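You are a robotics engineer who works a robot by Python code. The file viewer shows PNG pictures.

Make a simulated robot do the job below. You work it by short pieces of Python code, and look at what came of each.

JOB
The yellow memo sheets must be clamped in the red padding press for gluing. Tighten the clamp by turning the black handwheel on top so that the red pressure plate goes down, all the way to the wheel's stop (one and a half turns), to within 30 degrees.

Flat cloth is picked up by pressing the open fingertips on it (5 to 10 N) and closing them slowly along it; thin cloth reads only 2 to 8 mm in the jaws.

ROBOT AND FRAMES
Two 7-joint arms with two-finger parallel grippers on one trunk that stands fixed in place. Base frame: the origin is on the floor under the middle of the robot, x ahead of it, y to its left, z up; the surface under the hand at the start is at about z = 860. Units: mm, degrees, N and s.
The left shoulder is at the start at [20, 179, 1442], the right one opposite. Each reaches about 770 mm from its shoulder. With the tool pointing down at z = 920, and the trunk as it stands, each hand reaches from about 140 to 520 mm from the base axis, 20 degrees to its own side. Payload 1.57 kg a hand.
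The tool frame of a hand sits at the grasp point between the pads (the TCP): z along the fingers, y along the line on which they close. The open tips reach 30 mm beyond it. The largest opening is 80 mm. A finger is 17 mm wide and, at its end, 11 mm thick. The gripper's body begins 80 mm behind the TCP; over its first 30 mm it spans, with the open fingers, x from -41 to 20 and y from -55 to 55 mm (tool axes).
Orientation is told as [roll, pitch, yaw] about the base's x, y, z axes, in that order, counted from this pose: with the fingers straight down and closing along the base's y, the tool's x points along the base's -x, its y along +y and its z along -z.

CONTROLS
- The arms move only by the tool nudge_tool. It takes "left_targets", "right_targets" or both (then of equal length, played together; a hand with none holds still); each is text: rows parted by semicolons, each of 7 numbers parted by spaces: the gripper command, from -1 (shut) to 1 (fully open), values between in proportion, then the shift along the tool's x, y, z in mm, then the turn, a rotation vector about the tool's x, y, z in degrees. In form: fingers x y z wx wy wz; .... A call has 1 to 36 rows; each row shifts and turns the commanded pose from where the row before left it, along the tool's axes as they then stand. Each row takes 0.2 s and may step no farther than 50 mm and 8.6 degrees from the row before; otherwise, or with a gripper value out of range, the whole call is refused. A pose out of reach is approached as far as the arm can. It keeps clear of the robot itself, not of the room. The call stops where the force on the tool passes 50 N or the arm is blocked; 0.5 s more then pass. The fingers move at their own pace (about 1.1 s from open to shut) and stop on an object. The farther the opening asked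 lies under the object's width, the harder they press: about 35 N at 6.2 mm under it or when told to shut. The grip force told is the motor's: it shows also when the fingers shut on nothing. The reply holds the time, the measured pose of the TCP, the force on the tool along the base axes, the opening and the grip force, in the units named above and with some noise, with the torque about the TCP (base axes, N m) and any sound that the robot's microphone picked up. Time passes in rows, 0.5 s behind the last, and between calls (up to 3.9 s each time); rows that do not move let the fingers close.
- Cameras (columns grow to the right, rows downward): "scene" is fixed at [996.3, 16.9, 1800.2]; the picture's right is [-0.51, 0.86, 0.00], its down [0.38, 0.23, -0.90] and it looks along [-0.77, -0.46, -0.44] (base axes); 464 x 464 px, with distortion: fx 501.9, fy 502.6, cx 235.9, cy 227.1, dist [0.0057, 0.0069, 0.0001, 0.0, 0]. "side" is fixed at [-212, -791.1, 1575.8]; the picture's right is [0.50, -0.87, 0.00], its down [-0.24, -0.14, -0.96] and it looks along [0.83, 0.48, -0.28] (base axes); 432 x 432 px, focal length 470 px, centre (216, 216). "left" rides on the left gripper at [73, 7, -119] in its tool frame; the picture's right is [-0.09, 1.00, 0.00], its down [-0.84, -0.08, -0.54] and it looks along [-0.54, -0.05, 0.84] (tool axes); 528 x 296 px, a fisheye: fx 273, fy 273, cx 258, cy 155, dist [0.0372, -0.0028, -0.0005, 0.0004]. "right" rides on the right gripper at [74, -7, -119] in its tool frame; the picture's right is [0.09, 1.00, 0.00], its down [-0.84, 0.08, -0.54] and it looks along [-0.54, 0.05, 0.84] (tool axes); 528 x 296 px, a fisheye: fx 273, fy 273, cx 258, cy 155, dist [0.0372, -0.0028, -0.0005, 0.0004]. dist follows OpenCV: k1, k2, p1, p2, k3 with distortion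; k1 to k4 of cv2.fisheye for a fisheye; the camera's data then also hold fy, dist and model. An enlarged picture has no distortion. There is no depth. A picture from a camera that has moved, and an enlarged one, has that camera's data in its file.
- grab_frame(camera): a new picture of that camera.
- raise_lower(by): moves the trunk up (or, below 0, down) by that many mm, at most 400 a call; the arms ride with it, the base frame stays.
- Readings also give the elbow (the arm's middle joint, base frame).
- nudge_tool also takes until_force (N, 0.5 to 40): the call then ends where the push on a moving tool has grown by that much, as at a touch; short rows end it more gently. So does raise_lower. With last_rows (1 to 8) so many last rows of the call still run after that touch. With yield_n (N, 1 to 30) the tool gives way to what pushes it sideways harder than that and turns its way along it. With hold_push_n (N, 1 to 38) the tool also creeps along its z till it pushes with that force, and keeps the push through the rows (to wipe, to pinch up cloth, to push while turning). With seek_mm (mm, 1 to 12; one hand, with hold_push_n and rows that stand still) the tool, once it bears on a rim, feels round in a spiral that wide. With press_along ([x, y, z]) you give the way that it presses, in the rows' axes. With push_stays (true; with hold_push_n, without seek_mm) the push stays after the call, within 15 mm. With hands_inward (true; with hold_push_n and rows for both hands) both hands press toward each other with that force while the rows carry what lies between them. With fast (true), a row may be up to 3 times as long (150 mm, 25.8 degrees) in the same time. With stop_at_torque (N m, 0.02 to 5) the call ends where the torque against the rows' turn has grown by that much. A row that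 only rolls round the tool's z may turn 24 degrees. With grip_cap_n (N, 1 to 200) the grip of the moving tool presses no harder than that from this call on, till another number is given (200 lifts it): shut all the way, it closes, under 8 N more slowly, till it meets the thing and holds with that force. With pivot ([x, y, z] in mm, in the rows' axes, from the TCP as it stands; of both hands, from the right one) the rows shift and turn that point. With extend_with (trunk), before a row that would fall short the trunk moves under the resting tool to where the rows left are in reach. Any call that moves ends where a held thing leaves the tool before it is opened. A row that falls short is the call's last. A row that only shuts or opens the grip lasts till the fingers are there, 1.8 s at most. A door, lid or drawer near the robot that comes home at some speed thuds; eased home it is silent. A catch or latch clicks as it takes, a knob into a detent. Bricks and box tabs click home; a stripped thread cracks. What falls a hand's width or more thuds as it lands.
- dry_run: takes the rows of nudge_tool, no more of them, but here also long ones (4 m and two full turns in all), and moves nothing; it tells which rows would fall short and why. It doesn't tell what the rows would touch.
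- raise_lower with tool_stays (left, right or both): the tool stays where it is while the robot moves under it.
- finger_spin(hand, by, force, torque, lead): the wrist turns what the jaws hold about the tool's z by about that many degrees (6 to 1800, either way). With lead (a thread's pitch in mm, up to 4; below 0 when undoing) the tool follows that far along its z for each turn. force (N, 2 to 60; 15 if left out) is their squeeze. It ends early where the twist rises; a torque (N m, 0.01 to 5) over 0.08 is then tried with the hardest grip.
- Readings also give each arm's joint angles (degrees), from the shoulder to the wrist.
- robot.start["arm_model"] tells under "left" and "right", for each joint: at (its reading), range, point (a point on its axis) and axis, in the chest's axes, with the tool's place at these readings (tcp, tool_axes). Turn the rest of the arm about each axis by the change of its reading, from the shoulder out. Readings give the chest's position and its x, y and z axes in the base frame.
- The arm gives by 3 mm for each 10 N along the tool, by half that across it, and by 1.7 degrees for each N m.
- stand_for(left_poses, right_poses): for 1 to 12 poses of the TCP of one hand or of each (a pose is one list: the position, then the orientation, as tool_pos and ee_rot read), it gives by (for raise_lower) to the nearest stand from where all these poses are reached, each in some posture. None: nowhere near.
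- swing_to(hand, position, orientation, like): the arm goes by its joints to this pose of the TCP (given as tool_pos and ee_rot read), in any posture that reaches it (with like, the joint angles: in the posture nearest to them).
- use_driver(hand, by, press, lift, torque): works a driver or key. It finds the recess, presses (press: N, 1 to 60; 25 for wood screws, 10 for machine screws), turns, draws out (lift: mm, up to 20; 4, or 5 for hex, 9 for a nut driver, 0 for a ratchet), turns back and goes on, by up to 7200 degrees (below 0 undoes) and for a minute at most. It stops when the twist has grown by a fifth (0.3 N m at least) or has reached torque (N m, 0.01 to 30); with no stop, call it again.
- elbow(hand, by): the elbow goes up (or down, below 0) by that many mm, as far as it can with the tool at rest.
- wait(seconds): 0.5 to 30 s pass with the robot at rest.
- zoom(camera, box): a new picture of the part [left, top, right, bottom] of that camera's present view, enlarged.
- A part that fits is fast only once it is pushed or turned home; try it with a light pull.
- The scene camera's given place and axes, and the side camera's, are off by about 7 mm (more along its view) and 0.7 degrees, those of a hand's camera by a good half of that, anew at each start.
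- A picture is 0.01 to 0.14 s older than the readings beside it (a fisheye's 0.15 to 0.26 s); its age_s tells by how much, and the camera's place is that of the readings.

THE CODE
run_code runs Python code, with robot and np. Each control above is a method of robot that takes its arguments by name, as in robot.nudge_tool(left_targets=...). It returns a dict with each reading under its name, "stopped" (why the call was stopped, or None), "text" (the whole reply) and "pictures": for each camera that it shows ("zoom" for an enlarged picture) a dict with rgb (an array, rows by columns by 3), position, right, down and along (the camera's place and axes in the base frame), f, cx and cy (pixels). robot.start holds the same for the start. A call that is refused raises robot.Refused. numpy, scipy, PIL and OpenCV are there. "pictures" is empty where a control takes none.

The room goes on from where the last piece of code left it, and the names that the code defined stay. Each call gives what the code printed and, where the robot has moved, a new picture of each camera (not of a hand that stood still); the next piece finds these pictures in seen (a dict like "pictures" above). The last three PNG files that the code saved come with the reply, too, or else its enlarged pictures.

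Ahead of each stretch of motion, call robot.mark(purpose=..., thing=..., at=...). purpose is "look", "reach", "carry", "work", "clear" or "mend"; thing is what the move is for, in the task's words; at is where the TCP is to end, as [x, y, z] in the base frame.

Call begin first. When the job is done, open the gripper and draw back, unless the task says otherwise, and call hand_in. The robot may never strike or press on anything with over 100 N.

Request:
begin()

```text
The code runs in /workdir/runs/start0.
time: 0.0
left_tool_pos: [397.3, -54.9, 1415.3]
left_ee_rot: [0.0, 0.0, 0.0]
left_wrist_force: [0.4, -0.1, -0.3]
left_ft_torque: [-0.04, 0.0, 0.04]
left_gripper_width: 80.0
left_gripper_force: 0.1
left_joint angles: [114.7, 6.4, -88.0, 74.4, -67.3, 100.8, -109.4]
left_elbow: [283.5, 186.3, 1564.9]
right_tool_pos: [230.9, -327.7, 1498.7]
right_ee_rot: [-0.1, 0.0, 0.1]
right_wrist_force: [0.4, 0.3, -0.2]
right_ft_torque: [0.0, 0.01, -0.01]
right_gripper_width: 80.1
right_gripper_force: 0.1
right_joint angles: [18.4, 125.8, 12.6, 109.4, -45.0, 105.4, -156.1]
right_elbow: [-8.2, -409.8, 1614.8]
trunk travel left (down, up): [-495.0, 75.0]
chest position: [-0.4, -1.4, 1443.2]
chest axes: [[1.0, 0.0, 0.0], [0.0, 1.0, 0.0], [0.0, 0.0, 1.0]]
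at 0 s; pictures: scene, right, left, side
```

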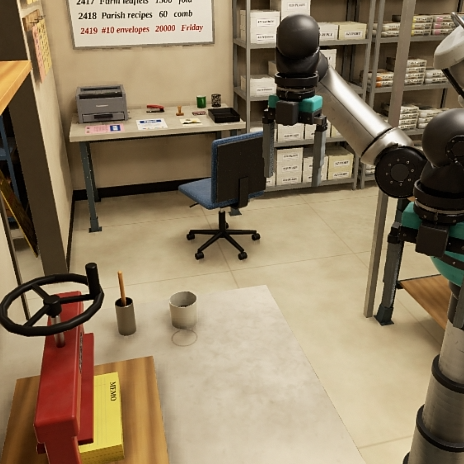

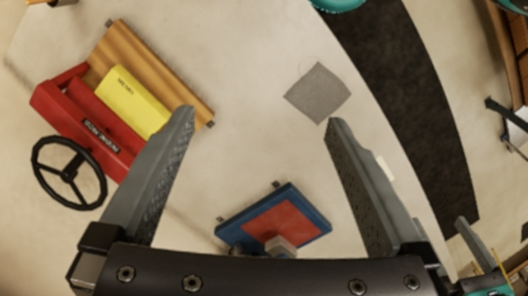

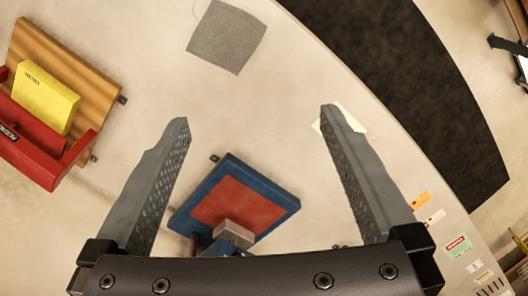

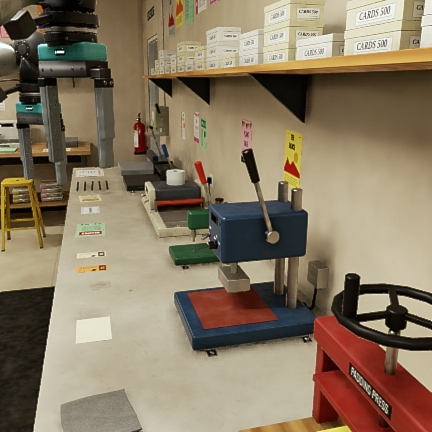

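```python
import json
from PIL import Image
print({k:(v if k not in('pictures','text') else None) for k,v in robot.start.items()})
for k,v in robot.start['pictures'].items():
    print(k,{a:b for a,b in v.items() if a!='rgb'})
Z={}
def zm(name,cam,box):
    r=robot.zoom(camera=cam,box=box)
    p=r['pictures']['zoom']; Z[name]=p
    Image.fromarray(p['rgb']).save(name+'.png')
    print(name,p['rgb'].shape,{a:b for a,b in p.items() if a!='rgb'})
    return p
zm('sc1','scene',[0,240,130,370])
zm('sd1','side',[312,260,432,380])
zm('r1','right',[10,110,130,230])
```

```text
{'stopped': None, 'text': None, 'time': 0.0, 'left_tool_pos': [397.3, -54.9, 1415.3], 'left_ee_rot': [0.0, 0.0, 0.0], 'left_wrist_force': [0.4, -0.1, -0.3], 'left_ft_torque': [-0.04, 0.0, 0.04], 'left_gripper_width': 80.0, 'left_gripper_force': 0.1, 'left_joint angles': [114.7, 6.4, -88.0, 74.4, -67.3, 100.8, -109.4], 'left_elbow': [283.5, 186.3, 1564.9], 'right_tool_pos': [230.9, -327.7, 1498.7], 'right_ee_rot': [-0.1, 0.0, 0.1], 'right_wrist_force': [0.4, 0.3, -0.2], 'right_ft_torque': [0.0, 0.01, -0.01], 'right_gripper_width': 80.1, 'right_gripper_force': 0.1, 'right_joint angles': [18.4, 125.8, 12.6, 109.4, -45.0, 105.4, -156.1], 'right_elbow': [-8.2, -409.8, 1614.8], 'trunk travel left (down, up)': [-495.0, 75.0], 'chest position': [-0.4, -1.4, 1443.2], 'chest axes': [[1.0, 0.0, 0.0], [0.0, 1.0, 0.0], [0.0, 0.0, 1.0]], 'pictures': None, 'arm_model': {'left': {'at': [114.7, 6.43, -87.98, 74.36, -67.32, 100.82, -109.43], 'range': [[-66.0, 170.0], [-23.0, 147.0], [-147.0, 147.0], [2.0, 144.0], [-164.0, 164.0], [-115.0, 115.0], [-172.0, 172.0]], 'point': [[20.0, 113.2, 0.0], [20.0, 179.2, 0.0], [98.9, 189.0, 36.3], [285.3, 183.7, 123.2], [337.4, 114.7, 150.0], [397.2, -54.6, 184.4], [397.2, -54.6, 129.4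]], 'axis': [[0.0, -1.0, 0.0], [-0.4179, 0.0, 0.9085], [-0.9028, -0.112, -0.4153], [0.4213, -0.0351, -0.9063], [-0.3271, 0.9261, -0.1879], [0.9429, 0.333, -0.0001], [0.0001, 0.0002, 1.0]], 'slides': [False, False, False, False, False, False, False], 'tcp': [397.2, -54.6, -25.6], 'tool_axes': [[-1.0, -0.0004, 0.0001], [-0.0004, 1.0, -0.0002], [-0.0001, -0.0002, -1.0]]}, 'right': {'at': [18.44, 125.79, 12.63, 109.41, -45.04, 105.38, -156.13], 'range': [[-66.0, 170.0], [-23.0, 147.0], [-147.0, 147.0], [2.0, 144.0], [-164.0, 164.0], [-115.0, 115.0], [-172.0, 172.0]], 'point': [[20.0, -113.2, 0.0], [20.0, -179.2, 0.0], [3.8, -250.1, 48.5], [-9.2, -411.8, 175.0], [69.8, -398.7, 217.2], [231.0, -327.4, 265.7], [231.0, -327.4, 210.7]], 'axis': [[0.0, -1.0, 0.0], [-0.9487, 0.0, -0.3163], [-0.185, -0.8112, 0.5547], [-0.4579, 0.5706, 0.6817], [0.8816, 0.3903, 0.2655], [-0.4046, 0.9145, -0.0006], [0.0005, -0.0005, -1.0]], 'slides': [False, False, False, False, False, False, False], 'tcp': [231.1, -327.5, 55.7], 'tool_axes': [[-1.0, 0.0, -0.0005], [0.0, 1.0, -0.0005], [0.0005, -0.0005, -1.0]]}}}
scene {'position': array([ 996.3,   16.9, 1800.2]), 'right': array([-0.5108,  0.8597,  0.    ]), 'down': array([ 0.3819,  0.2269, -0.8959]), 'along': array([-0.7702, -0.4576, -0.4443]), 'f': 501.9, 'cx': 235.9, 'cy': 227.1, 'fy': 502.6, 'dist': array([0.0057, 0.0069, 0.0001, 0.    , 0.    ]), 'model': 'radial', 'age_s': 0.024}
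right {'position': array([ 157.8, -335.5, 1616.9]), 'right': array([-9.150e-02,  9.959e-01, -5.000e-04]), 'down': array([0.8364, 0.0771, 0.5426]), 'along': array([ 0.5403,  0.0492, -0.84  ]), 'f': 273.0, 'cx': 258.0, 'cy': 155.0, 'fy': 273.0, 'dist': array([ 0.0372, -0.0028, -0.0005,  0.0004]), 'model': 'fisheye', 'age_s': 0.164}
left {'position': array([ 324. ,  -47.6, 1536.1]), 'right': array([ 9.270e-02,  9.957e-01, -1.000e-04]), 'down': array([ 0.8368, -0.0779,  0.542 ]), 'along': array([ 0.5397, -0.0503, -0.8404]), 'f': 273.0, 'cx': 258.0, 'cy': 155.0, 'fy': 273.0, 'dist': array([ 0.0372, -0.0028, -0.0005,  0.0004]), 'model': 'fisheye', 'age_s': 0.203}
side {'position': array([-212. , -791.1, 1575.8]), 'right': array([ 0.4975, -0.8674,  0.    ]), 'down': array([-0.2386, -0.1369, -0.9614]), 'along': array([ 0.834 ,  0.4783, -0.2751]), 'f': 469.6, 'cx': 216.0, 'cy': 216.0, 'age_s': 0.02}
sc1 (464, 464, 3) {'position': array([ 996.3,   16.9, 1800.2]), 'right': array([-0.5108,  0.8597,  0.    ]), 'down': array([ 0.3819,  0.2269, -0.8959]), 'along': array([-0.7702, -0.4576, -0.4443]), 'f': 1795.5, 'cx': 842.5, 'cy': -46.0, 'age_s': 0.024}
sd1 (432, 432, 3) {'position': array([-212. , -791.1, 1575.8]), 'right': array([ 0.4975, -0.8674,  0.    ]), 'down': array([-0.2386, -0.1369, -0.9614]), 'along': array([ 0.834 ,  0.4783, -0.2751]), 'f': 1690.6, 'cx': -345.6, 'cy': -158.4, 'age_s': 0.02}
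r1 (528, 528, 3) {'position': array([ 157.8, -335.5, 1616.9]), 'right': array([-9.150e-02,  9.959e-01, -5.000e-04]), 'down': array([0.8364, 0.0771, 0.5426]), 'along': array([ 0.5403,  0.0492, -0.84  ]), 'f': 694.9, 'cx': 876.9, 'cy': 209.1, 'age_s': 0.164}
at 0 s; pictures: sc1.png, sd1.png, r1.png
```

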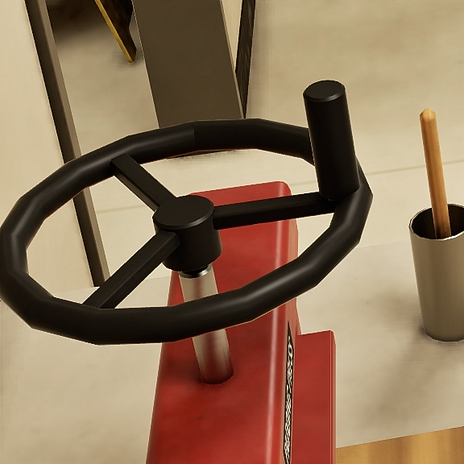

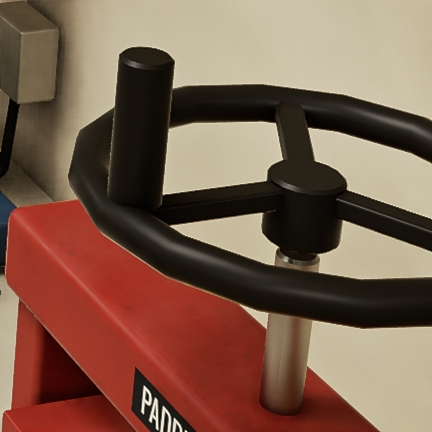

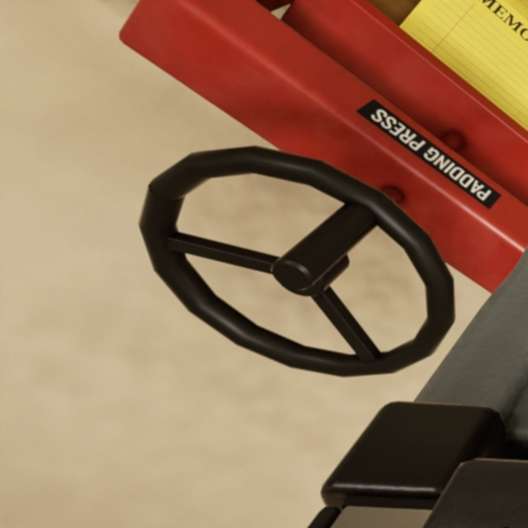

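```python
def ray(p,u,v):
    d=p['along']+p['right']*(u-p['cx'])/p['f']+p['down']*(v-p['cy'])/p.get('fy',p['f'])
    return np.array(p['position']),d/np.linalg.norm(d)
def tri(rs):
    A=np.zeros((3,3));b=np.zeros(3)
    for o,d in rs:
        M=np.eye(3)-np.outer(d,d);A+=M;b+=M@o
    x=np.linalg.solve(A,b)
    return x,[round(float(np.linalg.norm(np.cross(x-o,d))),1) for o,d in rs]
def proj(p,X):
    d=np.array(X)-p['position']
    return np.array([p['cx']+p['f']*(d@p['right'])/(d@p['along']),p['cy']+p.get('fy',p['f'])*(d@p['down'])/(d@p['along'])])
print('handle top',tri([ray(Z['sc1'],324,91),ray(Z['sd1'],146,57),ray(Z['r1'],293,275)]))
print('handle top',tri([ray(Z['sc1'],324,91),ray(Z['sd1'],146,57)]))
print('hub top',tri([ray(Z['sc1'],183,210),ray(Z['sd1'],307,176)]))
print('screw at beam',tri([ray(Z['sc1'],215,374),ray(Z['sd1'],282,405)]))
zm('sc2','scene',[0,300,164,464])
zm('r2','right',[20,10,220,210])
zm('l2','left',[0,10,190,200])
```

```text
handle top (array([ 429.77758754, -645.43922072, 1307.08465213]), [3.6, 4.4, 3.6])
handle top (array([ 424.79247668, -648.98341686, 1307.0822851 ]), [2.4, 2.4])
hub top (array([ 482.4260727 , -706.8457257 , 1244.03373392]), [2.2, 2.2])
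screw at beam (array([ 483.45078716, -706.75723604, 1132.58258906]), [3.0, 3.0])
sc2 (464, 464, 3) {'position': array([ 996.3,   16.9, 1800.2]), 'right': array([-0.5108,  0.8597,  0.    ]), 'down': array([ 0.3819,  0.2269, -0.8959]), 'along': array([-0.7702, -0.4576, -0.4443]), 'f': 1422.7, 'cx': 667.3, 'cy': -205.8, 'age_s': 0.024}
r2 (528, 528, 3) {'position': array([ 157.8, -335.5, 1616.9]), 'right': array([-9.150e-02,  9.959e-01, -5.000e-04]), 'down': array([0.8364, 0.0771, 0.5426]), 'along': array([ 0.5403,  0.0492, -0.84  ]), 'f': 457.5, 'cx': 592.3, 'cy': 383.0, 'age_s': 0.164}
l2 (528, 528, 3) {'position': array([ 324. ,  -47.6, 1536.1]), 'right': array([ 9.270e-02,  9.957e-01, -1.000e-04]), 'down': array([ 0.8368, -0.0779,  0.542 ]), 'along': array([ 0.5397, -0.0503, -0.8404]), 'f': 423.4, 'cx': 636.2, 'cy': 393.7, 'age_s': 0.203}
at 0 s; pictures: sc2.png, r2.png, l2.png
```

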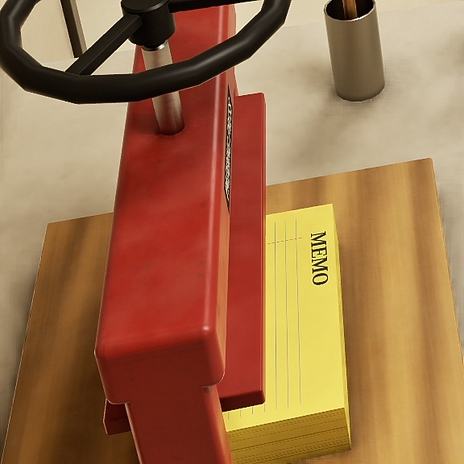

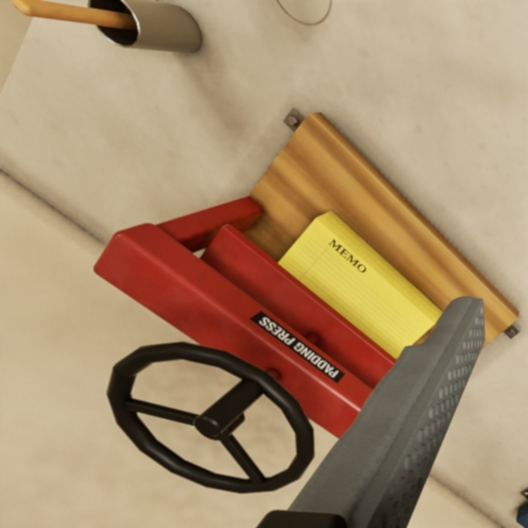

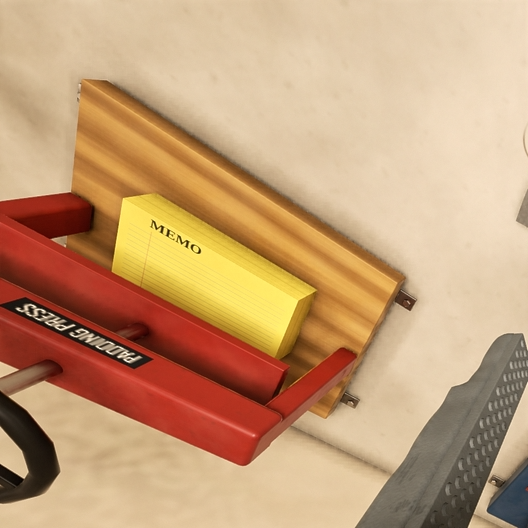

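```python
from scipy.spatial.transform import Rotation as Rot
from scipy.optimize import least_squares
AM=robot.start['arm_model']['right']
def fk(q,AM=AM,all_=False):
    R=np.eye(3);t=np.zeros(3);pts=[]
    for i in range(7):
        p=np.array(AM['point'][i]);a=np.array(AM['axis'][i]);a=a/np.linalg.norm(a)
        pts.append(R@p+t)
        Ri=Rot.from_rotvec(a*np.radians(q[i]-AM['at'][i])).as_matrix()
        ti=p-Ri@p
        t=R@ti+t;R=R@Ri
    P=R@np.array(AM['tcp'])+t; T=R@np.array(AM['tool_axes']).T
    return (P,T,pts) if all_ else (P,T)
S=np.array([20,-179.2,0])
for e in [2,5,10,15,20,25,30,35,40,50,60]:
    q=list(AM['at']);q[3]=e
    P,T,pts=fk(q,all_=True)
    print(e,np.linalg.norm(pts[5]-S).round(1))
R0=np.diag([-1.,1,-1])
def rpy2R(r): return Rot.from_euler('xyz',r,degrees=True).as_matrix()@R0
def R2rpy(R): return Rot.from_matrix(R@R0.T).as_euler('xyz',degrees=True)
def toolR(az,dip,flip=False):
    a=np.radians(az);d=np.radians(dip)
    z=np.array([np.cos(a)*np.cos(d),np.sin(a)*np.cos(d),-np.sin(d)])
    y=np.array([-np.sin(a),np.cos(a),0])
    if flip:y=-y
    return np.column_stack([np.cross(y,z),y,z])
az=np.degrees(np.arctan2(-707+180.6,483-19.6));print(az)
for dip in [2,10,20]:
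  for flip in [False,True]:
    for d in [740,750,760,765,770,775]:
        R=toolR(az,dip,flip)
        pos=[19.6+d*np.cos(np.radians(az)),-180.6+d*np.sin(np.radians(az)),1280]
        r=robot.stand_for(right_poses=[pos+list(R2rpy(R))])
        print(dip,flip,d,R[:,0].round(2),r['text'][:200])
```

```text
2 560.8
5 561.9
10 562.8
15 562.6
20 561.3
25 559.0
30 555.6
35 551.1
40 545.6
50 531.5
60 513.4
-48.641919019565044
2 False 740 [-0.02  0.03 -1.  ] by: -100.0
2 False 750 [-0.02  0.03 -1.  ] by: None
2 False 760 [-0.02  0.03 -1.  ] by: None
2 False 765 [-0.02  0.03 -1.  ] by: None
2 False 770 [-0.02  0.03 -1.  ] by: None
2 False 775 [-0.02  0.03 -1.  ] by: None
2 True 740 [ 0.02 -0.03  1.  ] by: -100.0
2 True 750 [ 0.02 -0.03  1.  ] by: None
2 True 760 [ 0.02 -0.03  1.  ] by: None
2 True 765 [ 0.02 -0.03  1.  ] by: None
2 True 770 [ 0.02 -0.03  1.  ] by: None
2 True 775 [ 0.02 -0.03  1.  ] by: None
10 False 740 [-0.11  0.13 -0.98] by: -100.0
10 False 750 [-0.11  0.13 -0.98] by: None
10 False 760 [-0.11  0.13 -0.98] by: None
10 False 765 [-0.11  0.13 -0.98] by: None
10 False 770 [-0.11  0.13 -0.98] by: None
10 False 775 [-0.11  0.13 -0.98] by: None
10 True 740 [ 0.11 -0.13  0.98] by: -100.0
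10 True 750 [ 0.11 -0.13  0.98] by: None
10 True 760 [ 0.11 -0.13  0.98] by: None
10 True 765 [ 0.11 -0.13  0.98] by: None
10 True 770 [ 0.11 -0.13  0.98] by: None
10 True 775 [ 0.11 -0.13  0.98] by: None
20 False 740 [-0.23  0.26 -0.94] by: None
20 False 750 [-0.23  0.26 -0.94] by: None
20 False 760 [-0.23  0.26 -0.94] by: None
20 False 765 [-0.23  0.26 -0.94] by: None
20 False 770 [-0.23  0.26 -0.94] by: None
20 False 775 [-0.23  0.26 -0.94] by: None
20 True 740 [ 0.23 -0.26  0.94] by: None
20 True 750 [ 0.23 -0.26  0.94] by: None
20 True 760 [ 0.23 -0.26  0.94] by: None
20 True 765 [ 0.23 -0.26  0.94] by: None
20 True 770 [ 0.23 -0.26  0.94] by: None
20 True 775 [ 0.23 -0.26  0.94] by: None
at 0 s; pictures: scene, side
```

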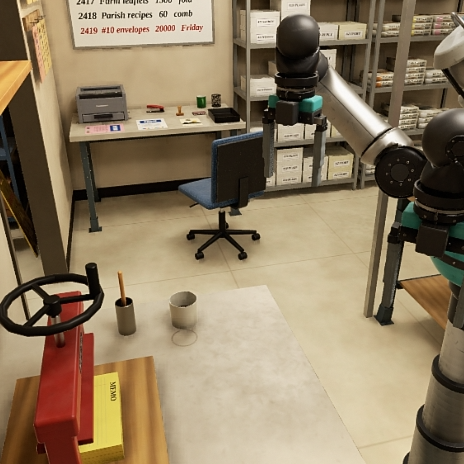

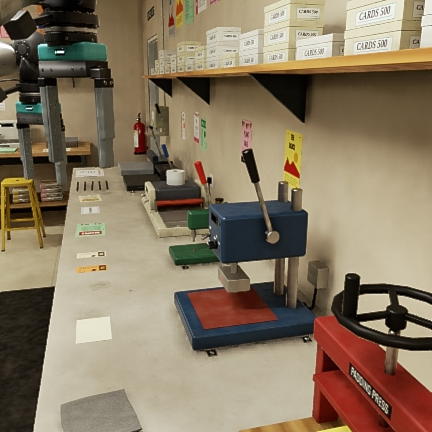

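```python
zm('sd2','side',[0,0,200,200])
zm('sc3','scene',[210,10,400,200])
zm('sc4','scene',[264,140,464,340])
```

```text
sd2 (432, 432, 3) {'position': array([-212. , -791.1, 1575.8]), 'right': array([ 0.4975, -0.8674,  0.    ]), 'down': array([-0.2386, -0.1369, -0.9614]), 'along': array([ 0.834 ,  0.4783, -0.2751]), 'f': 1014.3, 'cx': 466.6, 'cy': 466.6, 'age_s': 0.02}
sc3 (464, 464, 3) {'position': array([ 996.3,   16.9, 1800.2]), 'right': array([-0.5108,  0.8597,  0.    ]), 'down': array([ 0.3819,  0.2269, -0.8959]), 'along': array([-0.7702, -0.4576, -0.4443]), 'f': 1226.5, 'cx': 63.2, 'cy': 529.6, 'age_s': 0.024}
sc4 (464, 464, 3) {'position': array([ 996.3,   16.9, 1800.2]), 'right': array([-0.5108,  0.8597,  0.    ]), 'down': array([ 0.3819,  0.2269, -0.8959]), 'along': array([-0.7702, -0.4576, -0.4443]), 'f': 1166.4, 'cx': -65.3, 'cy': 202.1, 'age_s': 0.024}
at 0 s; pictures: sd2.png, sc3.png, sc4.png
```

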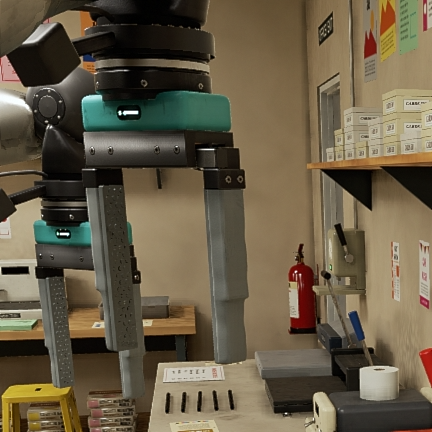

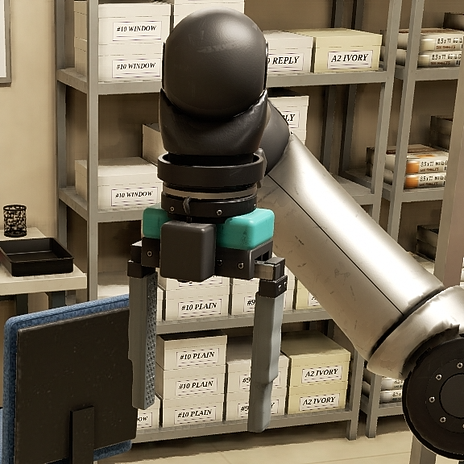

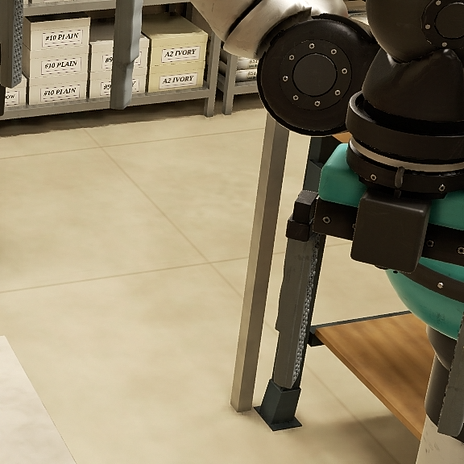

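```python
zm('sd3','side',[272,272,432,432])
zm('sc5','scene',[25,364,125,464])
zm('r3','right',[120,60,400,296])
```

```text
sd3 (432, 432, 3) {'position': array([-212. , -791.1, 1575.8]), 'right': array([ 0.4975, -0.8674,  0.    ]), 'down': array([-0.2386, -0.1369, -0.9614]), 'along': array([ 0.834 ,  0.4783, -0.2751]), 'f': 1267.9, 'cx': -151.2, 'cy': -151.2, 'age_s': 0.02}
sc5 (464, 464, 3) {'position': array([ 996.3,   16.9, 1800.2]), 'right': array([-0.5108,  0.8597,  0.    ]), 'down': array([ 0.3819,  0.2269, -0.8959]), 'along': array([-0.7702, -0.4576, -0.4443]), 'f': 2332.8, 'cx': 978.4, 'cy': -633.7, 'age_s': 0.024}
r3 (528, 528, 3) {'position': array([ 157.8, -335.5, 1616.9]), 'right': array([-9.150e-02,  9.959e-01, -5.000e-04]), 'down': array([0.8364, 0.0771, 0.5426]), 'along': array([ 0.5403,  0.0492, -0.84  ]), 'f': 431.6, 'cx': 259.3, 'cy': 215.6, 'age_s': 0.164}
at 0 s; pictures: sd3.png, sc5.png, r3.png
```

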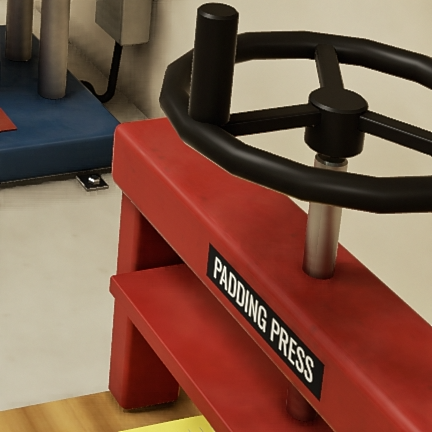

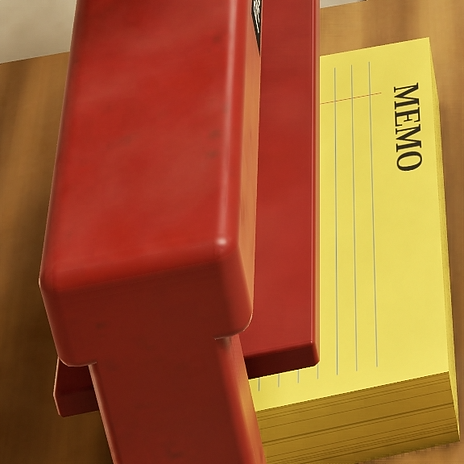

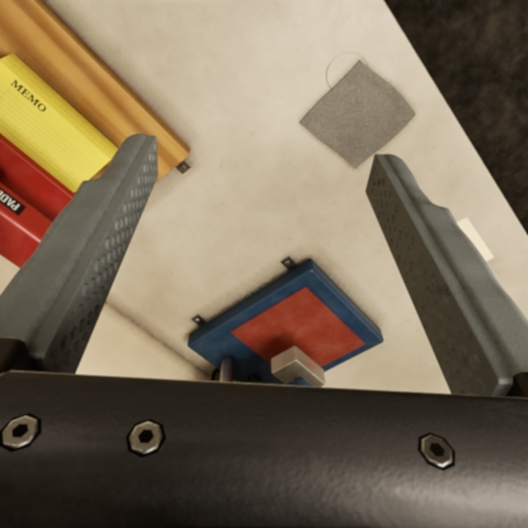

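```python
ctrl=[('sd2',(230,360),(230.9,-373.2,1468.7)),('sd2',(121,348),(230.9,-282.2,1468.7)),('sd2',(62,386),(397.3,-9.4,1385.3)),('sd2',(133,396),(397.3,-100.4,1385.3)),
('sc3',(143,405),(230.9,-373.2,1468.7)),('sc3',(259,427),(230.9,-282.2,1468.7)),('sc4',(286,383),(397.3,-100.4,1385.3))]
for n,uv,X in ctrl: print(n,uv,proj(Z[n],X).round(1))
for s in(-1,1):
    for dx in (-8.5,0,8.5):
        print(s,dx,proj(Z['r3'],(230.9+dx,-327.7+s*40,1468.7)).round(1))
import cv2
def fray(p,u,v):
    K=np.array([[p['f'],0,p['cx']],[0,p['fy'],p['cy']],[0,0,1.]])
    xy=cv2.fisheye.undistortPoints(np.array([[[u,v]]],float),K,np.array(p['dist']))[0,0]
    d=p['along']+p['right']*xy[0]+p['down']*xy[1]
    return np.array(p['position']),d/np.linalg.norm(d)
camof={'sd':'side','sc':'scene','r':'right','l':'left'}
def cam(n): return camof[n[:2]] if n[:2] in camof else camof[n[0]]
obs={'handle':[('sc1',324,91),('sd1',146,57),('r1',293,275)],
'hub':[('sc1',183,210),('sd1',307,176)],
'screw':[('sc1',215,372),('sd1',282,403),('l2',53,369),('r1',390,196)],
'memoA':[('sc2',332,204),('r2',314,220),('l2',123,198),('r3',0,58)][:3],
'memoB':[('sc2',348,405),('l2',301,297)],
'boardA':[('sc2',432,159),('r2',308,116),('l2',82,80)],
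'cloth1':[('r3',300,122)],
}
obs.pop('cloth1')
for k,v in obs.items(): print(k,tri([ray(Z[n],a,b) for n,a,b in v]))
cams=['side','scene','right','left']
def adj(p,x):
    Rr=Rot.from_rotvec(np.radians(x[3:])).as_matrix()
    q=dict(p);q['position']=p['position']+x[:3]
    for k in('right','down','along'):q[k]=Rr@p[k]
    return q
keys=list(obs)
def res(x):
    C={c:x[6*i:6*i+6] for i,c in enumerate(cams)};P=x[24:].reshape(-1,3);r=[]
    for c in cams:
        s=1 if c in('side','scene') else .55
        r+=list(C[c][:3]/(5*s))+list(C[c][3:]/(.45*s))
    for n,uv,X in ctrl: r+=list((proj(adj(Z[n],C[cam(n)]),X)-uv)/2.5)
    for k,X in zip(keys,P):
        for n,a,b in obs[k]: r+=list((proj(adj(Z[n],C[cam(n)]),X)-(a,b))/2.)
    r+=list((P[1]-P[2])[:2]/.5)
    return np.array(r)
x0=np.r_[np.zeros(24),np.concatenate([tri([ray(Z[n],a,b) for n,a,b in obs[k]])[0] for k in keys])]
s=least_squares(res,x0);cov=np.linalg.inv(s.jac.T@s.jac)
print(s.cost,s.x[:24].reshape(4,6).round(2))
for i,k in enumerate(keys):print(k,s.x[24+3*i:27+3*i].round(1),np.sqrt(np.diag(cov))[24+3*i:27+3*i].round(1))
CADJ={c:s.x[6*i:6*i+6] for i,c in enumerate(cams)}
```

```text
sd2 (230, 360) [225.8 365.1]
sd2 (121, 348) [117.5 352.3]
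sd2 (62, 386) [ 59.6 391.4]
sd2 (133, 396) [129.6 401.9]
sc3 (143, 405) [137.7 417.3]
sc3 (259, 427) [251.1 440.9]
sc4 (286, 383) [276.8 396.1]
-1 -8.5 [155.6 136.7]
-1 0 [156.5 157.8]
-1 8.5 [157.3 177.7]
1 -8.5 [370.8 155. ]
1 0 [365.7 175.2]
1 8.5 [360.8 194.2]
handle (array([ 429.77758754, -645.43922072, 1307.08465213]), [3.6, 4.4, 3.6])
hub (array([ 482.4260727 , -706.8457257 , 1244.03373392]), [2.2, 2.2])
screw (array([ 488.96444749, -704.17992496, 1133.99195861]), [5.6, 4.5, 3.4, 2.8])
memoA (array([ 346.18725828, -704.13536433,  953.38546481]), [3.5, 6.1, 2.8])
memoB (array([ 491.80816119, -549.89282448,  948.26966658]), [1.4, 1.4])
boardA (array([ 222.09001715, -702.73376505,  911.57127784]), [5.1, 7.1, 2.4])
6.85772009668137 [[ 0.46  1.98 -1.41 -0.21  0.03  0.14]
 [ 0.41  1.5  -5.72 -0.25 -0.36  0.27]
 [-1.37  0.91  1.52  0.21  0.13 -0.12]
 [ 0.03 -0.45 -0.94  0.09 -0.11 -0.05]]
handle [ 434.  -646.2 1302.3] [2.1 2.2 1.9]
hub [ 491.5 -705.4 1239.5] [2.3 2.5 2.4]
screw [ 491.6 -705.6 1128.9] [2.2 2.5 2.8]
memoA [ 347.6 -714.   938.5] [2.8 4.  4.7]
memoB [ 496.1 -559.6  935.8] [3.  3.9 5.2]
boardA [ 220.8 -714.   893.8] [3.  4.3 5.4]
at 0 s; pictures: none, as the robot has not moved
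```

```python
from scipy.spatial.transform import Slerp
def rows_from(P0,Ra,poses):
    out=[];P=np.array(P0,float);R=Ra
    for g,Pn,Rn in poses:
        d=R.T@(np.array(Pn)-P);w=Rot.from_matrix(R.T@Rn).as_rotvec(degrees=True)
        out.append(' '.join(f'{v:.3f}' for v in [g,*d,*w]));P=np.array(Pn,float);R=Rn
    return '; '.join(out)
SH=np.array([19.6,-180.6]);H=np.array([491.5,-705.5])
u=(H-SH)/np.linalg.norm(H-SH);az=np.degrees(np.arctan2(u[1],u[0]));print(az,np.linalg.norm(H-SH))
P0=np.array(robot.start['right_tool_pos']);Rs=rpy2R(robot.start['right_ee_rot'])
Rg=toolR(az,3,True)
print(Rot.from_matrix(Rs.T@Rg).as_rotvec(degrees=True),np.linalg.norm(Rot.from_matrix(Rs.T@Rg).as_rotvec(degrees=True)))
rng=np.array(AM['range'])
def ik(P,R,q0,chest,w=0.02):
    def f(q):
        p,T=fk(q)
        return np.r_[p+chest-P,4*Rot.from_matrix(T@R.T).as_rotvec(degrees=True),w*(q-q0)]
    s=least_squares(f,np.clip(q0,rng[:,0]+1e-3,rng[:,1]-1e-3),bounds=(rng[:,0],rng[:,1]))
    return s.x,np.linalg.norm(s.fun[:6])
dz=115
chest=np.array(robot.start['chest position'])
Ppre=np.r_[SH+u*540,1292+dz]
sl=Slerp([0,1],Rot.from_matrix([Rs,Rg]))
q=np.array(AM['at']);poses=[]
for t in np.linspace(0,1,21)[1:]:
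    P=P0+(Ppre-P0)*t;R=sl(t).as_matrix();q,e=ik(P,R,q,chest);poses.append((1,P,R))
    print(round(t,2),q.round(0),round(e,1))
for d in [620,700,740,750,755,760,763,766,769,772]:
    P=np.r_[SH+u*d,1290+dz];q,e=ik(P,Rg,q,chest);poses.append((1,P,Rg));print(d,q.round(0),round(e,1))
r=robot.dry_run(right_targets=rows_from(P0,Rs,poses));print(r['text'])
```

```text
-48.043558920598734 705.8396560126102
[  95.71922986   42.69022835 -100.94580757] 145.51523159652905
0.05 [  14.  127.   14.  109.  -49.  106. -162.] 0.0
0.1 [  11.  128.   15.  109.  -53.  107. -168.] 0.0
0.15 [   7.  127.   19.  109.  -59.  109. -172.] 0.0
0.2 [  -0.  121.   28.  111.  -67.  115. -172.] 7.0
0.25 [  -3.  122.   29.  114.  -72.  115. -172.] 22.6
0.3 [  -7.  122.   30.  118.  -77.  115. -172.] 37.4
0.35 [ -10.  123.   30.  122.  -83.  115. -172.] 51.4
0.4 [ -13.  124.   28.  125.  -88.  115. -172.] 64.4
0.45 [  -5.  147.    2.  131.  -92.   86. -172.] 72.5
0.5 [  -7.  147.   -1.  133. -101.   85. -172.] 74.6
0.55 [  -9.  147.   -5.  135. -110.   84. -172.] 75.7
0.6 [ -11.  147.  -10.  136. -120.   83. -172.] 75.8
0.65 [ -13.  147.  -15.  136. -130.   81. -172.] 75.0
0.7 [ -15.  147.  -21.  136. -141.   79. -172.] 73.0
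0.75 [ -17.  147.  -26.  134. -151.   77. -172.] 69.9
0.8 [ -19.  147.  -32.  131. -161.   75. -172.] 65.3
0.85 [ -23.  147.  -32.  128. -164.   76. -172.] 61.2
0.9 [ -30.  147.  -31.  124. -164.   78. -172.] 64.2
0.95 [ -36.  147.  -30.  119. -164.   81. -172.] 73.2
1.0 [ -43.  147.  -29.  113. -164.   83. -172.] 85.4
620 [ -52.  147.  -31.   88. -164.   60. -172.] 70.8
700 [ -63.  147.  -36.   60. -164.   34. -172.] 33.8
740 [ -66.  146.  -37.   51. -164.   24. -172.] 19.8
750 [ -66.  146.  -37.   49. -164.   22. -172.] 22.3
755 [ -66.  145.  -37.   48. -164.   22. -172.] 24.6
760 [ -66.  145.  -37.   48. -164.   21. -172.] 27.4
763 [ -66.  145.  -37.   47. -164.   20. -172.] 29.3
766 [ -66.  145.  -37.   47. -164.   20. -172.] 31.3
769 [ -66.  145.  -37.   46. -164.   19. -172.] 33.3
772 [ -66.  145.  -37.   46. -164.   19. -172.] 35.5
right hand would fall short: row 4, 5, 6, 7, 8, 9, 10, 11, 12, 13, 14, 15, 16, 17, 18, 19, 20, 21, 22, 23, 24, 25, 26, 27, 28, 29, 30 (row 4: joint 6, 7 at its end (1 is at the shoulder); short by 6.0 mm and 2.0 degrees; another posture of the arm reaches the last pose; with extend_with the robot looks for a place from which the rows are in reach)
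at 0 s; pictures: scene, side
```

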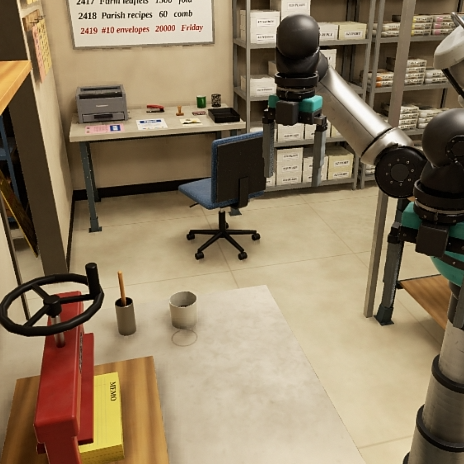

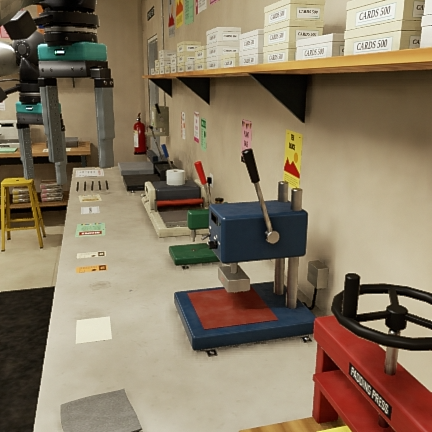

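```python
q00=np.array(AM['at'])
rs=np.random.default_rng(0);sol=[]
for i in range(250):
    q0=rs.uniform(rng[:,0],rng[:,1])
    q,e=ik(Ppre,Rg,q0,chest,w=0.005)
    if e<.5:
        el=fk(q,all_=True)[2][3]
        v=el-S;sw=np.degrees(np.arctan2(v[:2]@np.array([u[1],-u[0]]),v[2]))
        m=np.min(np.r_[q-rng[:,0],rng[:,1]-q])
        qf=q
        for d in [580,620,660,700,740,755,765]:
            qf,e=ik(np.r_[SH+u*d,1290+dz],Rg,qf,chest)
        mf=np.min(np.r_[qf-rng[:,0],rng[:,1]-qf])
        sol.append((np.abs(q-q00).max(),sw,m,q,qf,mf,e))
sol.sort(key=lambda s:s[0])
for s_ in sol:
    if s_[2]>8:print(round(s_[0]),'swivel',round(s_[1]),'m',round(s_[2]),s_[3].round(0),s_[4].round(0),round(s_[5]),round(s_[6],1))
```

```text
.] [-66. 128.   0.  38.   0. -19. -19.] 0 8.1
168 swivel 114 m 24 [ -33.   66.   44.  120.   -1.  -63. -111.] [-66. 128.   0.  38.   0. -19. -19.] 0 8.1
168 swivel 114 m 24 [ -34.   66.   44.  120.   -1.  -63. -110.] [-66. 128.   0.  38.   0. -19. -19.] 0 8.1
168 swivel 111 m 24 [ -39.   68.   47.  120.   -1.  -63. -107.] [-66. 128.   0.  38.   0. -19. -19.] 0 8.1
168 swivel 110 m 24 [ -39.   68.   47.  120.   -1.  -63. -107.] [-66. 128.   0.  38.   0. -19. -19.] 0 8.1
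168 swivel 109 m 23 [ -43.   69.   49.  120.   -1.  -63. -105.] [-66. 128.   0.  38.   0. -19. -19.] 0 8.1
168 swivel 107 m 20 [ -46.   70.   51.  120.   -1.  -63. -103.] [-66. 128.   0.  38.   0. -19. -19.] 0 8.1
168 swivel 107 m 20 [ -46.   70.   51.  120.   -1.  -63. -103.] [-66. 128.   0.  38.   0. -19. -19.] 0 8.1
168 swivel 106 m 20 [ 132.  109. -127.  120.   -1.  -63. -102.] [ 100.   60. -131.   29.    1.  -15.  -58.] 16 0.0
168 swivel 106 m 20 [ 132.  109. -127.  120.   -1.  -63. -102.] [ 100.   60. -131.   29.    1.  -15.  -58.] 16 0.0
168 swivel 104 m 14 [ -52.   72.   56.  120.   -2.  -63. -100.] [-66. 128.   0.  38.   0. -19. -19.] 0 8.1
168 swivel 104 m 13 [ -53.   72.   56.  120.   -2.  -63. -100.] [-66. 128.   0.  38.   0. -19. -19.] 0 8.1
168 swivel 101 m 24 [ 121.  107. -120.  120.   -2.  -63.  -97.] [  97.   61. -123.   29.    1.  -15.  -64.] 24 0.0
168 swivel 99 m 24 [ 114.  106. -114.  120.   -2.  -63.  -94.] [  95.   61. -117.   29.    1.  -15.  -68.] 27 0.0
168 swivel 98 m 24 [ 113.  106. -113.  120.   -2.  -63.  -94.] [  95.   61. -116.   29.    1.  -15.  -69.] 27 0.0
168 swivel 98 m 24 [ 112.  106. -113.  120.   -2.  -63.  -94.] [  95.   61. -115.   29.    1.  -15.  -70.] 27 0.0
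168 swivel 97 m 24 [ 110.  106. -111.  120.   -2.  -63.  -93.] [  94.   61. -113.   29.    1.  -15.  -71.] 27 0.0
168 swivel 96 m 24 [ 107.  105. -108.  120.   -2.  -63.  -92.] [  93.   62. -110.   29.    1.  -15.  -73.] 27 0.0
168 swivel 96 m 24 [ 106.  105. -108.  120.   -2.  -63.  -91.] [  93.   62. -110.   29.    1.  -15.  -74.] 27 0.0
168 swivel 95 m 24 [ 104.  105. -107.  120.   -2.  -63.  -91.] [  92.   62. -108.   29.    1.  -15.  -75.] 27 0.0
169 swivel 94 m 24 [ 102.  105. -105.  120.   -2.  -63.  -90.] [  92.   62. -106.   29.    1.  -15.  -76.] 27 0.0
169 swivel 94 m 24 [ 100.  105. -103.  120.   -2.  -63.  -89.] [  91.   62. -104.   29.    1.  -15.  -77.] 27 0.0
169 swivel 94 m 24 [ 100.  105. -103.  120.   -2.  -63.  -89.] [  91.   62. -104.   29.    1.  -15.  -77.] 27 0.0
169 swivel 92 m 24 [ 94. 105. -99. 120.  -2. -63. -88.] [ 89.  62. -99.  29.   1. -15. -81.] 27 0.0
169 swivel 90 m 24 [ 87. 104. -93. 120.  -2. -63. -86.] [ 87.  62. -93.  29.   1. -15. -86.] 27 0.0
169 swivel 87 m 24 [ 79. 104. -86. 120.  -2. -63. -83.] [ 84.  62. -85.  29.   1. -15. -91.] 27 0.0
169 swivel 87 m 24 [ 78. 104. -85. 120.  -2. -63. -83.] [ 84.  62. -84.  29.   1. -15. -92.] 27 0.0
169 swivel 87 m 24 [ 77. 104. -85. 120.  -2. -63. -82.] [ 83.  62. -83.  29.   1. -15. -92.] 27 0.0
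169 swivel 86 m 24 [ 73. 105. -82. 120.  -2. -63. -81.] [ 82.  62. -80.  29.   1. -15. -95.] 27 0.0
169 swivel 81 m 24 [ 60. 105. -71. 120.  -1. -63. -77.] [  78.   61.  -68.   29.    1.  -15. -103.] 27 0.0
169 swivel 81 m 24 [ 59. 105. -71. 120.  -1. -63. -77.] [  78.   61.  -68.   29.    1.  -15. -103.] 27 0.0
169 swivel 77 m 24 [ 47. 107. -61. 120.  -1. -64. -73.] [  74.   61.  -57.   29.    1.  -15. -111.] 27 0.0
169 swivel 75 m 24 [ 42. 108. -58. 120.  -1. -64. -71.] [  73.   60.  -54.   29.    1.  -15. -114.] 27 0.0
169 swivel 68 m 24 [ 29. 111. -49. 120.  -1. -64. -64.] [  71.   59.  -45.   29.    1.  -15. -121.] 27 0.0
169 swivel 64 m 24 [ 22. 114. -45. 120.  -1. -64. -60.] [  69.   58.  -40.   29.    1.  -15. -125.] 27 0.0
169 swivel 57 m 24 [ 14. 117. -41. 120.  -1. -64. -54.] [-66. 128.   0.  38.   0. -19. -19.] 0 8.1
170 swivel 38 m 17 [ -4. 130. -36. 120.  -1. -64. -35.] [-66. 128.   0.  38.   0. -19. -19.] 0 8.1
170 swivel 36 m 16 [ -5. 131. -36. 120.  -1. -64. -33.] [-66. 128.   0.  38.   0. -19. -19.] 0 8.1
170 swivel 28 m 12 [-10. 135. -37. 120.  -1. -64. -26.] [-66. 128.  -0.  38.   0. -19. -19.] 0 8.1
196 swivel -43 m 24 [126.   5. 123. 120.   1. -64.  40.] [100.  38. 131.  30.  -1. -15.  44.] 16 0.0
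198 swivel -45 m 24 [125.   4. 122. 120.   1. -64.  42.] [ 99.  38. 129.  30.  -1. -15.  45.] 18 0.0
211 swivel -59 m 22 [115.  -1. 115. 120.   1. -64.  55.] [ 96.  36. 119.  30.  -1. -15.  57.] 28 0.0
233 swivel -81 m 16 [ 98.  -7. 102. 120.   1. -63.  77.] [ 90.  34. 103.  30.  -1. -15.  78.] 28 0.0
239 swivel -87 m 15 [ 93.  -8.  97. 120.   2. -63.  83.] [ 89.  34.  98.  30.  -1. -15.  84.] 28 0.0
245 swivel -93 m 15 [ 88.  -8.  93. 120.   2. -63.  89.] [ 87.  34.  93.  30.  -1. -15.  90.] 28 0.0
247 swivel -95 m 14 [ 87.  -9.  92. 120.   2. -63.  91.] [ 87.  34.  92.  30.  -1. -15.  91.] 28 0.0
247 swivel -95 m 14 [ 86.  -9.  92. 120.   2. -63.  91.] [ 87.  34.  92.  30.  -1. -15.  91.] 28 0.0
259 swivel -107 m 15 [ 76.  -8.  84. 120.   1. -63. 103.] [ 83.  34.  83.  30.  -1. -15. 103.] 28 0.0
261 swivel -109 m 15 [ 74.  -8.  83. 120.   1. -63. 105.] [ 83.  34.  81.  30.  -1. -15. 105.] 28 0.0
262 swivel -110 m 15 [ 74.  -8.  82. 120.   1. -63. 106.] [ 82.  34.  80.  30.  -1. -15. 106.] 28 0.0
262 swivel -110 m 15 [ 74.  -8.  82. 120.   1. -63. 106.] [ 82.  34.  80.  30.  -1. -15. 106.] 28 0.0
264 swivel -112 m 15 [ 72.  -8.  81. 120.   1. -63. 108.] [ 82.  34.  79.  30.  -1. -15. 108.] 28 0.0
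267 swivel -114 m 16 [ 70.  -7.  79. 120.   1. -63. 110.] [ 81.  34.  77.  30.  -1. -15. 110.] 28 0.0
269 swivel -117 m 16 [ 68.  -7.  77. 120.   1. -63. 113.] [ 80.  34.  75.  30.  -1. -15. 113.] 28 0.0
270 swivel -117 m 16 [ 67.  -7.  77. 120.   1. -63. 114.] [ 80.  34.  74.  30.  -1. -15. 113.] 28 0.0
270 swivel -118 m 16 [ 67.  -7.  77. 120.   1. -63. 114.] [ 80.  34.  74.  30.  -1. -15. 113.] 28 0.0
270 swivel -118 m 16 [ 67.  -7.  77. 120.   1. -63. 114.] [ 80.  34.  74.  30.  -1. -15. 114.] 28 0.0
275 swivel -122 m 17 [ 63.  -6.  74. 120.   1. -62. 119.] [ 79.  35.  71.  30.  -1. -15. 118.] 28 0.0
277 swivel -124 m 18 [ 62.  -5.  73. 120.   1. -62. 121.] [ 78.  35.  69.  30.  -1. -15. 120.] 28 0.0
277 swivel -124 m 18 [ 61.  -5.  72. 120.   1. -62. 121.] [ 78.  35.  69.  30.  -1. -15. 120.] 28 0.0
283 swivel -130 m 19 [ 57.  -4.  69. 120.   1. -62. 127.] [ 77.  35.  64.  30.  -1. -15. 125.] 28 0.0
285 swivel -132 m 20 [ 55.  -3.  68. 120.   1. -62. 129.] [ 76.  36.  63.  30.  -1. -15. 127.] 28 0.0
289 swivel -136 m 22 [ 52.  -1.  65. 120.   1. -62. 133.] [ 75.  36.  59.  29.  -1. -15. 131.] 27 0.0
291 swivel -138 m 22 [ 50.  -1.  64. 120.   1. -62. 135.] [ 75.  36.  58.  29.  -1. -15. 133.] 27 0.0
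292 swivel -139 m 23 [ 50.  -0.  64. 120.   1. -62. 136.] [ 74.  37.  57.  29.  -1. -15. 134.] 27 0.0
297 swivel -143 m 24 [ 46.   1.  61. 120.   1. -62. 141.] [ 73.  37.  54.  29.  -1. -15. 138.] 27 0.0
297 swivel -143 m 24 [ 46.   1.  61. 120.   1. -62. 141.] [ 73.  37.  54.  29.  -1. -15. 138.] 27 0.0
297 swivel -144 m 24 [ 46.   1.  61. 120.   1. -62. 141.] [ 73.  37.  54.  29.  -1. -15. 138.] 27 0.0
299 swivel -145 m 24 [ 45.   2.  60. 120.   1. -62. 143.] [ 73.  37.  52.  29.  -1. -15. 140.] 27 0.0
300 swivel -146 m 24 [ 44.   3.  59. 120.   1. -62. 144.] [ 73.  38.  51.  29.  -0. -15. 141.] 27 0.0
304 swivel -150 m 24 [ 41.   5.  57. 120.   1. -62. 148.] [ 72.  38.  48.  29.  -0. -15. 145.] 27 0.0
305 swivel -151 m 23 [ 40.   5.  57. 120.   1. -62. 149.] [ 72.  38.  48.  29.  -0. -15. 146.] 26 0.0
305 swivel -151 m 23 [ 40.   5.  57. 120.   1. -62. 149.] [ 72.  38.  47.  29.  -0. -16. 146.] 26 0.0
308 swivel -154 m 20 [ 38.   6.  55. 120.   1. -62. 152.] [ 71.  39.  45.  29.  -0. -16. 148.] 24 0.0
310 swivel -156 m 18 [ 37.   7.  54. 120.   1. -62. 154.] [ 71.  39.  44.  29.  -0. -16. 150.] 22 0.0
314 swivel -160 m 14 [ 34.   9.  53. 120.   1. -62. 158.] [ 70.  40.  41.  29.  -0. -16. 154.] 18 0.0
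317 swivel -162 m 11 [ 33.  11.  51. 120.   0. -62. 161.] [ 69.  40.  39.  29.  -0. -16. 156.] 16 0.0
at 0 s; pictures: none, as the robot has not moved
```

```python
v=np.array([-u[1],u[0]]) # left
Rc=82.5
def hpos(phi): # phi: ccw from the near point
    a=np.radians(phi);return H+Rc*(-u*np.cos(a)-v*np.sin(a))
for q0 in ([0,58,20,120,0,-63,-128],[15,57,5,120,0,-63,-137],[30,57,-10,120,0,-63,-145],[45,60,-25,120,0,-63,-150]):
    q,e=ik(Ppre,Rg,np.array(q0,float),chest);qa=q.copy();print('pre',q.round(0),(fk(q,all_=True)[2][3]+chest-[0,0,dz]).round(0))
    Q=[]
    for phi in np.arange(0,-541,-10):
        p=hpos(phi);d=(p-SH)@u;p=p-u*max(0,d-765)
        q,e=ik(np.r_[p,1290+dz],Rg,q,chest);Q.append(q)
    Q=np.array(Q);print(Q.min(0).round(0),Q.max(0).round(0))
    print([ (fk(q00+(qa-q00)*t)[0]+chest-[0,0,dz]).round(0).tolist() for t in np.linspace(0,1,7)])
# blue press lever / head
sd=robot.start['pictures']['side'];lf=robot.start['pictures']['left'];rt=robot.start['pictures']['right']
print('blue head',tri([ray(sd,234,281),fray(lf,233,232),fray(rt,281,246)]))
print('blue corner',tri([ray(sd,192,339),fray(lf,228,153),fray(rt,290,183)]))
```

```text
pre [ -10.   51.   37.  120.   -1.  -62. -133.] [  12. -419. 1159.]
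[  -3.   46.  -25.   26.  -17.  -52. -157.] [  70.   70.   32.   97.   23.  -11. -129.]
[[231.0, -329.0, 1384.0], [313.0, -246.0, 1382.0], [371.0, -204.0, 1440.0], [414.0, -244.0, 1508.0], [440.0, -359.0, 1521.0], [434.0, -494.0, 1444.0], [381.0, -582.0, 1292.0]]
pre [  -4.   46.   36.  120.   -1.  -62. -141.] [  29. -401. 1136.]
[   2.   44.  -19.   26.  -19.  -52. -163.] [  69.   67.   33.   97.   23.  -11. -137.]
[[231.0, -329.0, 1384.0], [312.0, -246.0, 1386.0], [367.0, -205.0, 1452.0], [404.0, -251.0, 1526.0], [425.0, -371.0, 1539.0], [422.0, -505.0, 1455.0], [381.0, -582.0, 1292.0]]
pre [   1.   41.   37.  120.   -1.  -62. -148.] [  45. -385. 1120.]
[   6.   42.  -14.   26.  -20.  -51. -169.] [  69.   64.   34.   97.   24.  -11. -142.]
[[231.0, -329.0, 1384.0], [312.0, -245.0, 1390.0], [363.0, -207.0, 1462.0], [395.0, -257.0, 1540.0], [412.0, -381.0, 1553.0], [411.0, -514.0, 1463.0], [381.0, -582.0, 1292.0]]
pre [   4.   38.   38.  120.   -1.  -62. -153.] [  56. -374. 1112.]
[   8.   40.  -11.   26.  -21.  -51. -172.] [  69.   62.   35.   97.   24.  -12. -146.]
[[231.0, -329.0, 1384.0], [311.0, -245.0, 1392.0], [360.0, -207.0, 1468.0], [388.0, -261.0, 1550.0], [404.0, -388.0, 1562.0], [404.0, -520.0, 1467.0], [381.0, -582.0, 1292.0]]
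blue head (array([ 947.41707763, -182.23976247,  991.66315935]), [7.7, 5.0, 3.5])
blue corner (array([ 721.79660205, -173.7119466 ,  904.973205  ]), [10.1, 8.4, 4.5])
at 0 s; pictures: none, as the robot has not moved
```

```python
N=24
def plan(qend0,wline=0.15):
    Q0=np.array([q00+(qend0-q00)*t for t in np.linspace(0,1,N+1)[1:]])
    def f(x):
        Q=np.vstack([q00,x.reshape(N,7)]);r=[np.diff(Q,axis=0).ravel()]
        for i in range(1,N+1):
            p,T=fk(Q[i]);t=i/N
            Pl=P0+(Ppre-P0)*t; Pl[2]=P0[2]+(Ppre[2]-P0[2])*t**1.5
            if i<N:r.append(wline*(p+chest-Pl))
            else:r+= [20*(p+chest-Ppre),50*Rot.from_matrix(T@Rg.T).as_rotvec(degrees=True),0.5*(Q[i]-qend0)]
        r.append(3*np.maximum(0,rng[:,0]+10-Q).ravel());r.append(3*np.maximum(0,Q-rng[:,1]+9).ravel())
        return np.concatenate(r)
    s=least_squares(f,Q0.ravel(),max_nfev=25)
    return s.x.reshape(N,7)
Qp=plan(np.array([-10,51,37,120,-1,-62,-133.]))
poses=[];Rl=Rs;q=q00.copy()
for qq in Qp:
    p,T=fk(qq);T=Rot.from_matrix(T).as_matrix();poses.append((1,p+chest,T))
    q,e=ik(p+chest,T,q,chest)
    print(qq.round(0),(p+chest).round(0),np.degrees(Rot.from_matrix(Rl.T@T).magnitude()).round(1),q.round(0));Rl=T
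ext=[]
for phi in [0,-45,-90,-135,-180,-225,-270,-315,-360,-450,-540]:
    p=hpos(phi);d=(p-SH)@u;p=p-u*max(0,d-765);ext.append((1,np.r_[p,1290+dz],Rg))
print(robot.dry_run(right_targets=rows_from(P0,Rs,poses+ext))['text'])
ext2=[(1,np.r_[SH+u*d,1290+dz],Rg) for d in [620,700,740,750,755,760,763,766,769,772,775,778]]
print(robot.dry_run(right_targets=rows_from(P0,Rs,poses+ext2))['text'])
```

```text
[  16.  117.   17.  104.  -44.  106. -155.] [ 249. -327. 1498.] 11.0 [  18.  121.   12.  104.  -42.  103. -158.]
[  13.  108.   22.   99.  -43.  106. -154.] [ 265. -328. 1498.] 12.2 [  18.  114.   11.   99.  -39.  102. -160.]
[  10.   99.   27.   95.  -41.  106. -154.] [ 277. -333. 1498.] 13.3 [  21.  106.    9.   95.  -36.  101. -160.]
[   7.   90.   33.   90.  -39.  106. -153.] [ 284. -342. 1497.] 13.9 [  35.  101.   -7.   90.  -30.   99. -163.]
[   3.   81.   39.   87.  -36.  104. -152.] [ 287. -354. 1495.] 14.4 [  49.  103.  -31.   87.  -17.   94. -172.]
[  -0.   72.   44.   86.  -33.  101. -151.] [ 291. -369. 1493.] 14.5 [  87.  101.  -70.   86.  -12.   92. -172.]
[  -4.   65.   48.   86.  -30.   95. -150.] [ 294. -385. 1490.] 13.7 [ 117.  104. -101.   86.   -7.   88. -172.]
[  -7.   59.   51.   87.  -27.   89. -149.] [ 296. -401. 1486.] 12.4 [ 129.  109. -114.   87.   -2.   83. -172.]
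[ -10.   53.   52.   89.  -25.   82. -148.] [ 300. -416. 1482.] 11.1 [ 134.  114. -120.   89.    3.   77. -172.]
[ -12.   48.   53.   91.  -22.   74. -148.] [ 303. -430. 1478.] 10.1 [ 137.  118. -124.   91.    7.   71. -172.]
[ -14.   45.   54.   94.  -20.   66. -147.] [ 308. -443. 1474.] 9.3 [ 138.  122. -126.   94.   10.   64. -172.]
[ -16.   41.   54.   98.  -19.   58. -146.] [ 313. -455. 1470.] 8.8 [ 140.  126. -128.   98.   13.   57. -172.]
[ -18.   39.   53.  101.  -17.   50. -145.] [ 319. -467. 1466.] 8.4 [ 141.  129. -129.  101.   16.   49. -172.]
[ -19.   37.   52.  104.  -16.   41. -144.] [ 326. -478. 1461.] 8.2 [ 144.  133. -130.  104.   19.   41. -172.]
[ -20.   35.   51.  108.  -14.   31. -143.] [ 332. -490. 1457.] 8.0 [ 146.  136. -131.  108.   20.   32. -172.]
[ -20.   34.   50.  111.  -13.   22. -143.] [ 339. -501. 1452.] 7.8 [ 150.  139. -132.  111.   22.   23. -172.]
[ -20.   34.   49.  114.  -11.   12. -142.] [ 346. -513. 1448.] 7.7 [ 154.  142. -132.  114.   22.   13. -172.]
[ -20.   34.   48.  116.  -10.    2. -141.] [ 354. -524. 1443.] 7.6 [ 160.  145. -132.  116.   22.    2. -172.]
[ -19.   35.   47.  118.   -9.   -9. -140.] [ 361. -535. 1437.] 7.5 [ 164.  147. -133.  118.   13.   -9. -164.]
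[ -17.   37.   45.  119.   -7.  -19. -139.] [ 367. -546. 1432.] 7.4 [ 168.  147. -134.  119.    7.  -19. -158.]
[ -15.   39.   43.  120.   -6.  -30. -138.] [ 373. -557. 1426.] 7.4 [ 170.  145. -136.  120.    3.  -30. -152.]
[ -13.   42.   41.  120.   -4.  -41. -137.] [ 378. -567. 1420.] 7.4 [ 170.  140. -138.  120.   -2.  -41. -144.]
[ -11.   46.   39.  120.   -3.  -52. -137.] [ 381. -575. 1413.] 7.4 [ 170.  135. -141.  120.   -2.  -52. -138.]
[  -8.   50.   36.  120.   -1.  -62. -136.] [ 381. -582. 1407.] 7.5 [ 170.  129. -143.  120.   -1.  -62. -133.]
every row is in reach
right hand would fall short: row 35, 36 (row 35: the arm is stretched; short by 4.0 mm and 0.0 degrees; no clear posture reaches the last pose from here; with extend_with the robot looks for a place from which the rows are in reach)
at 0 s; pictures: scene, side
```

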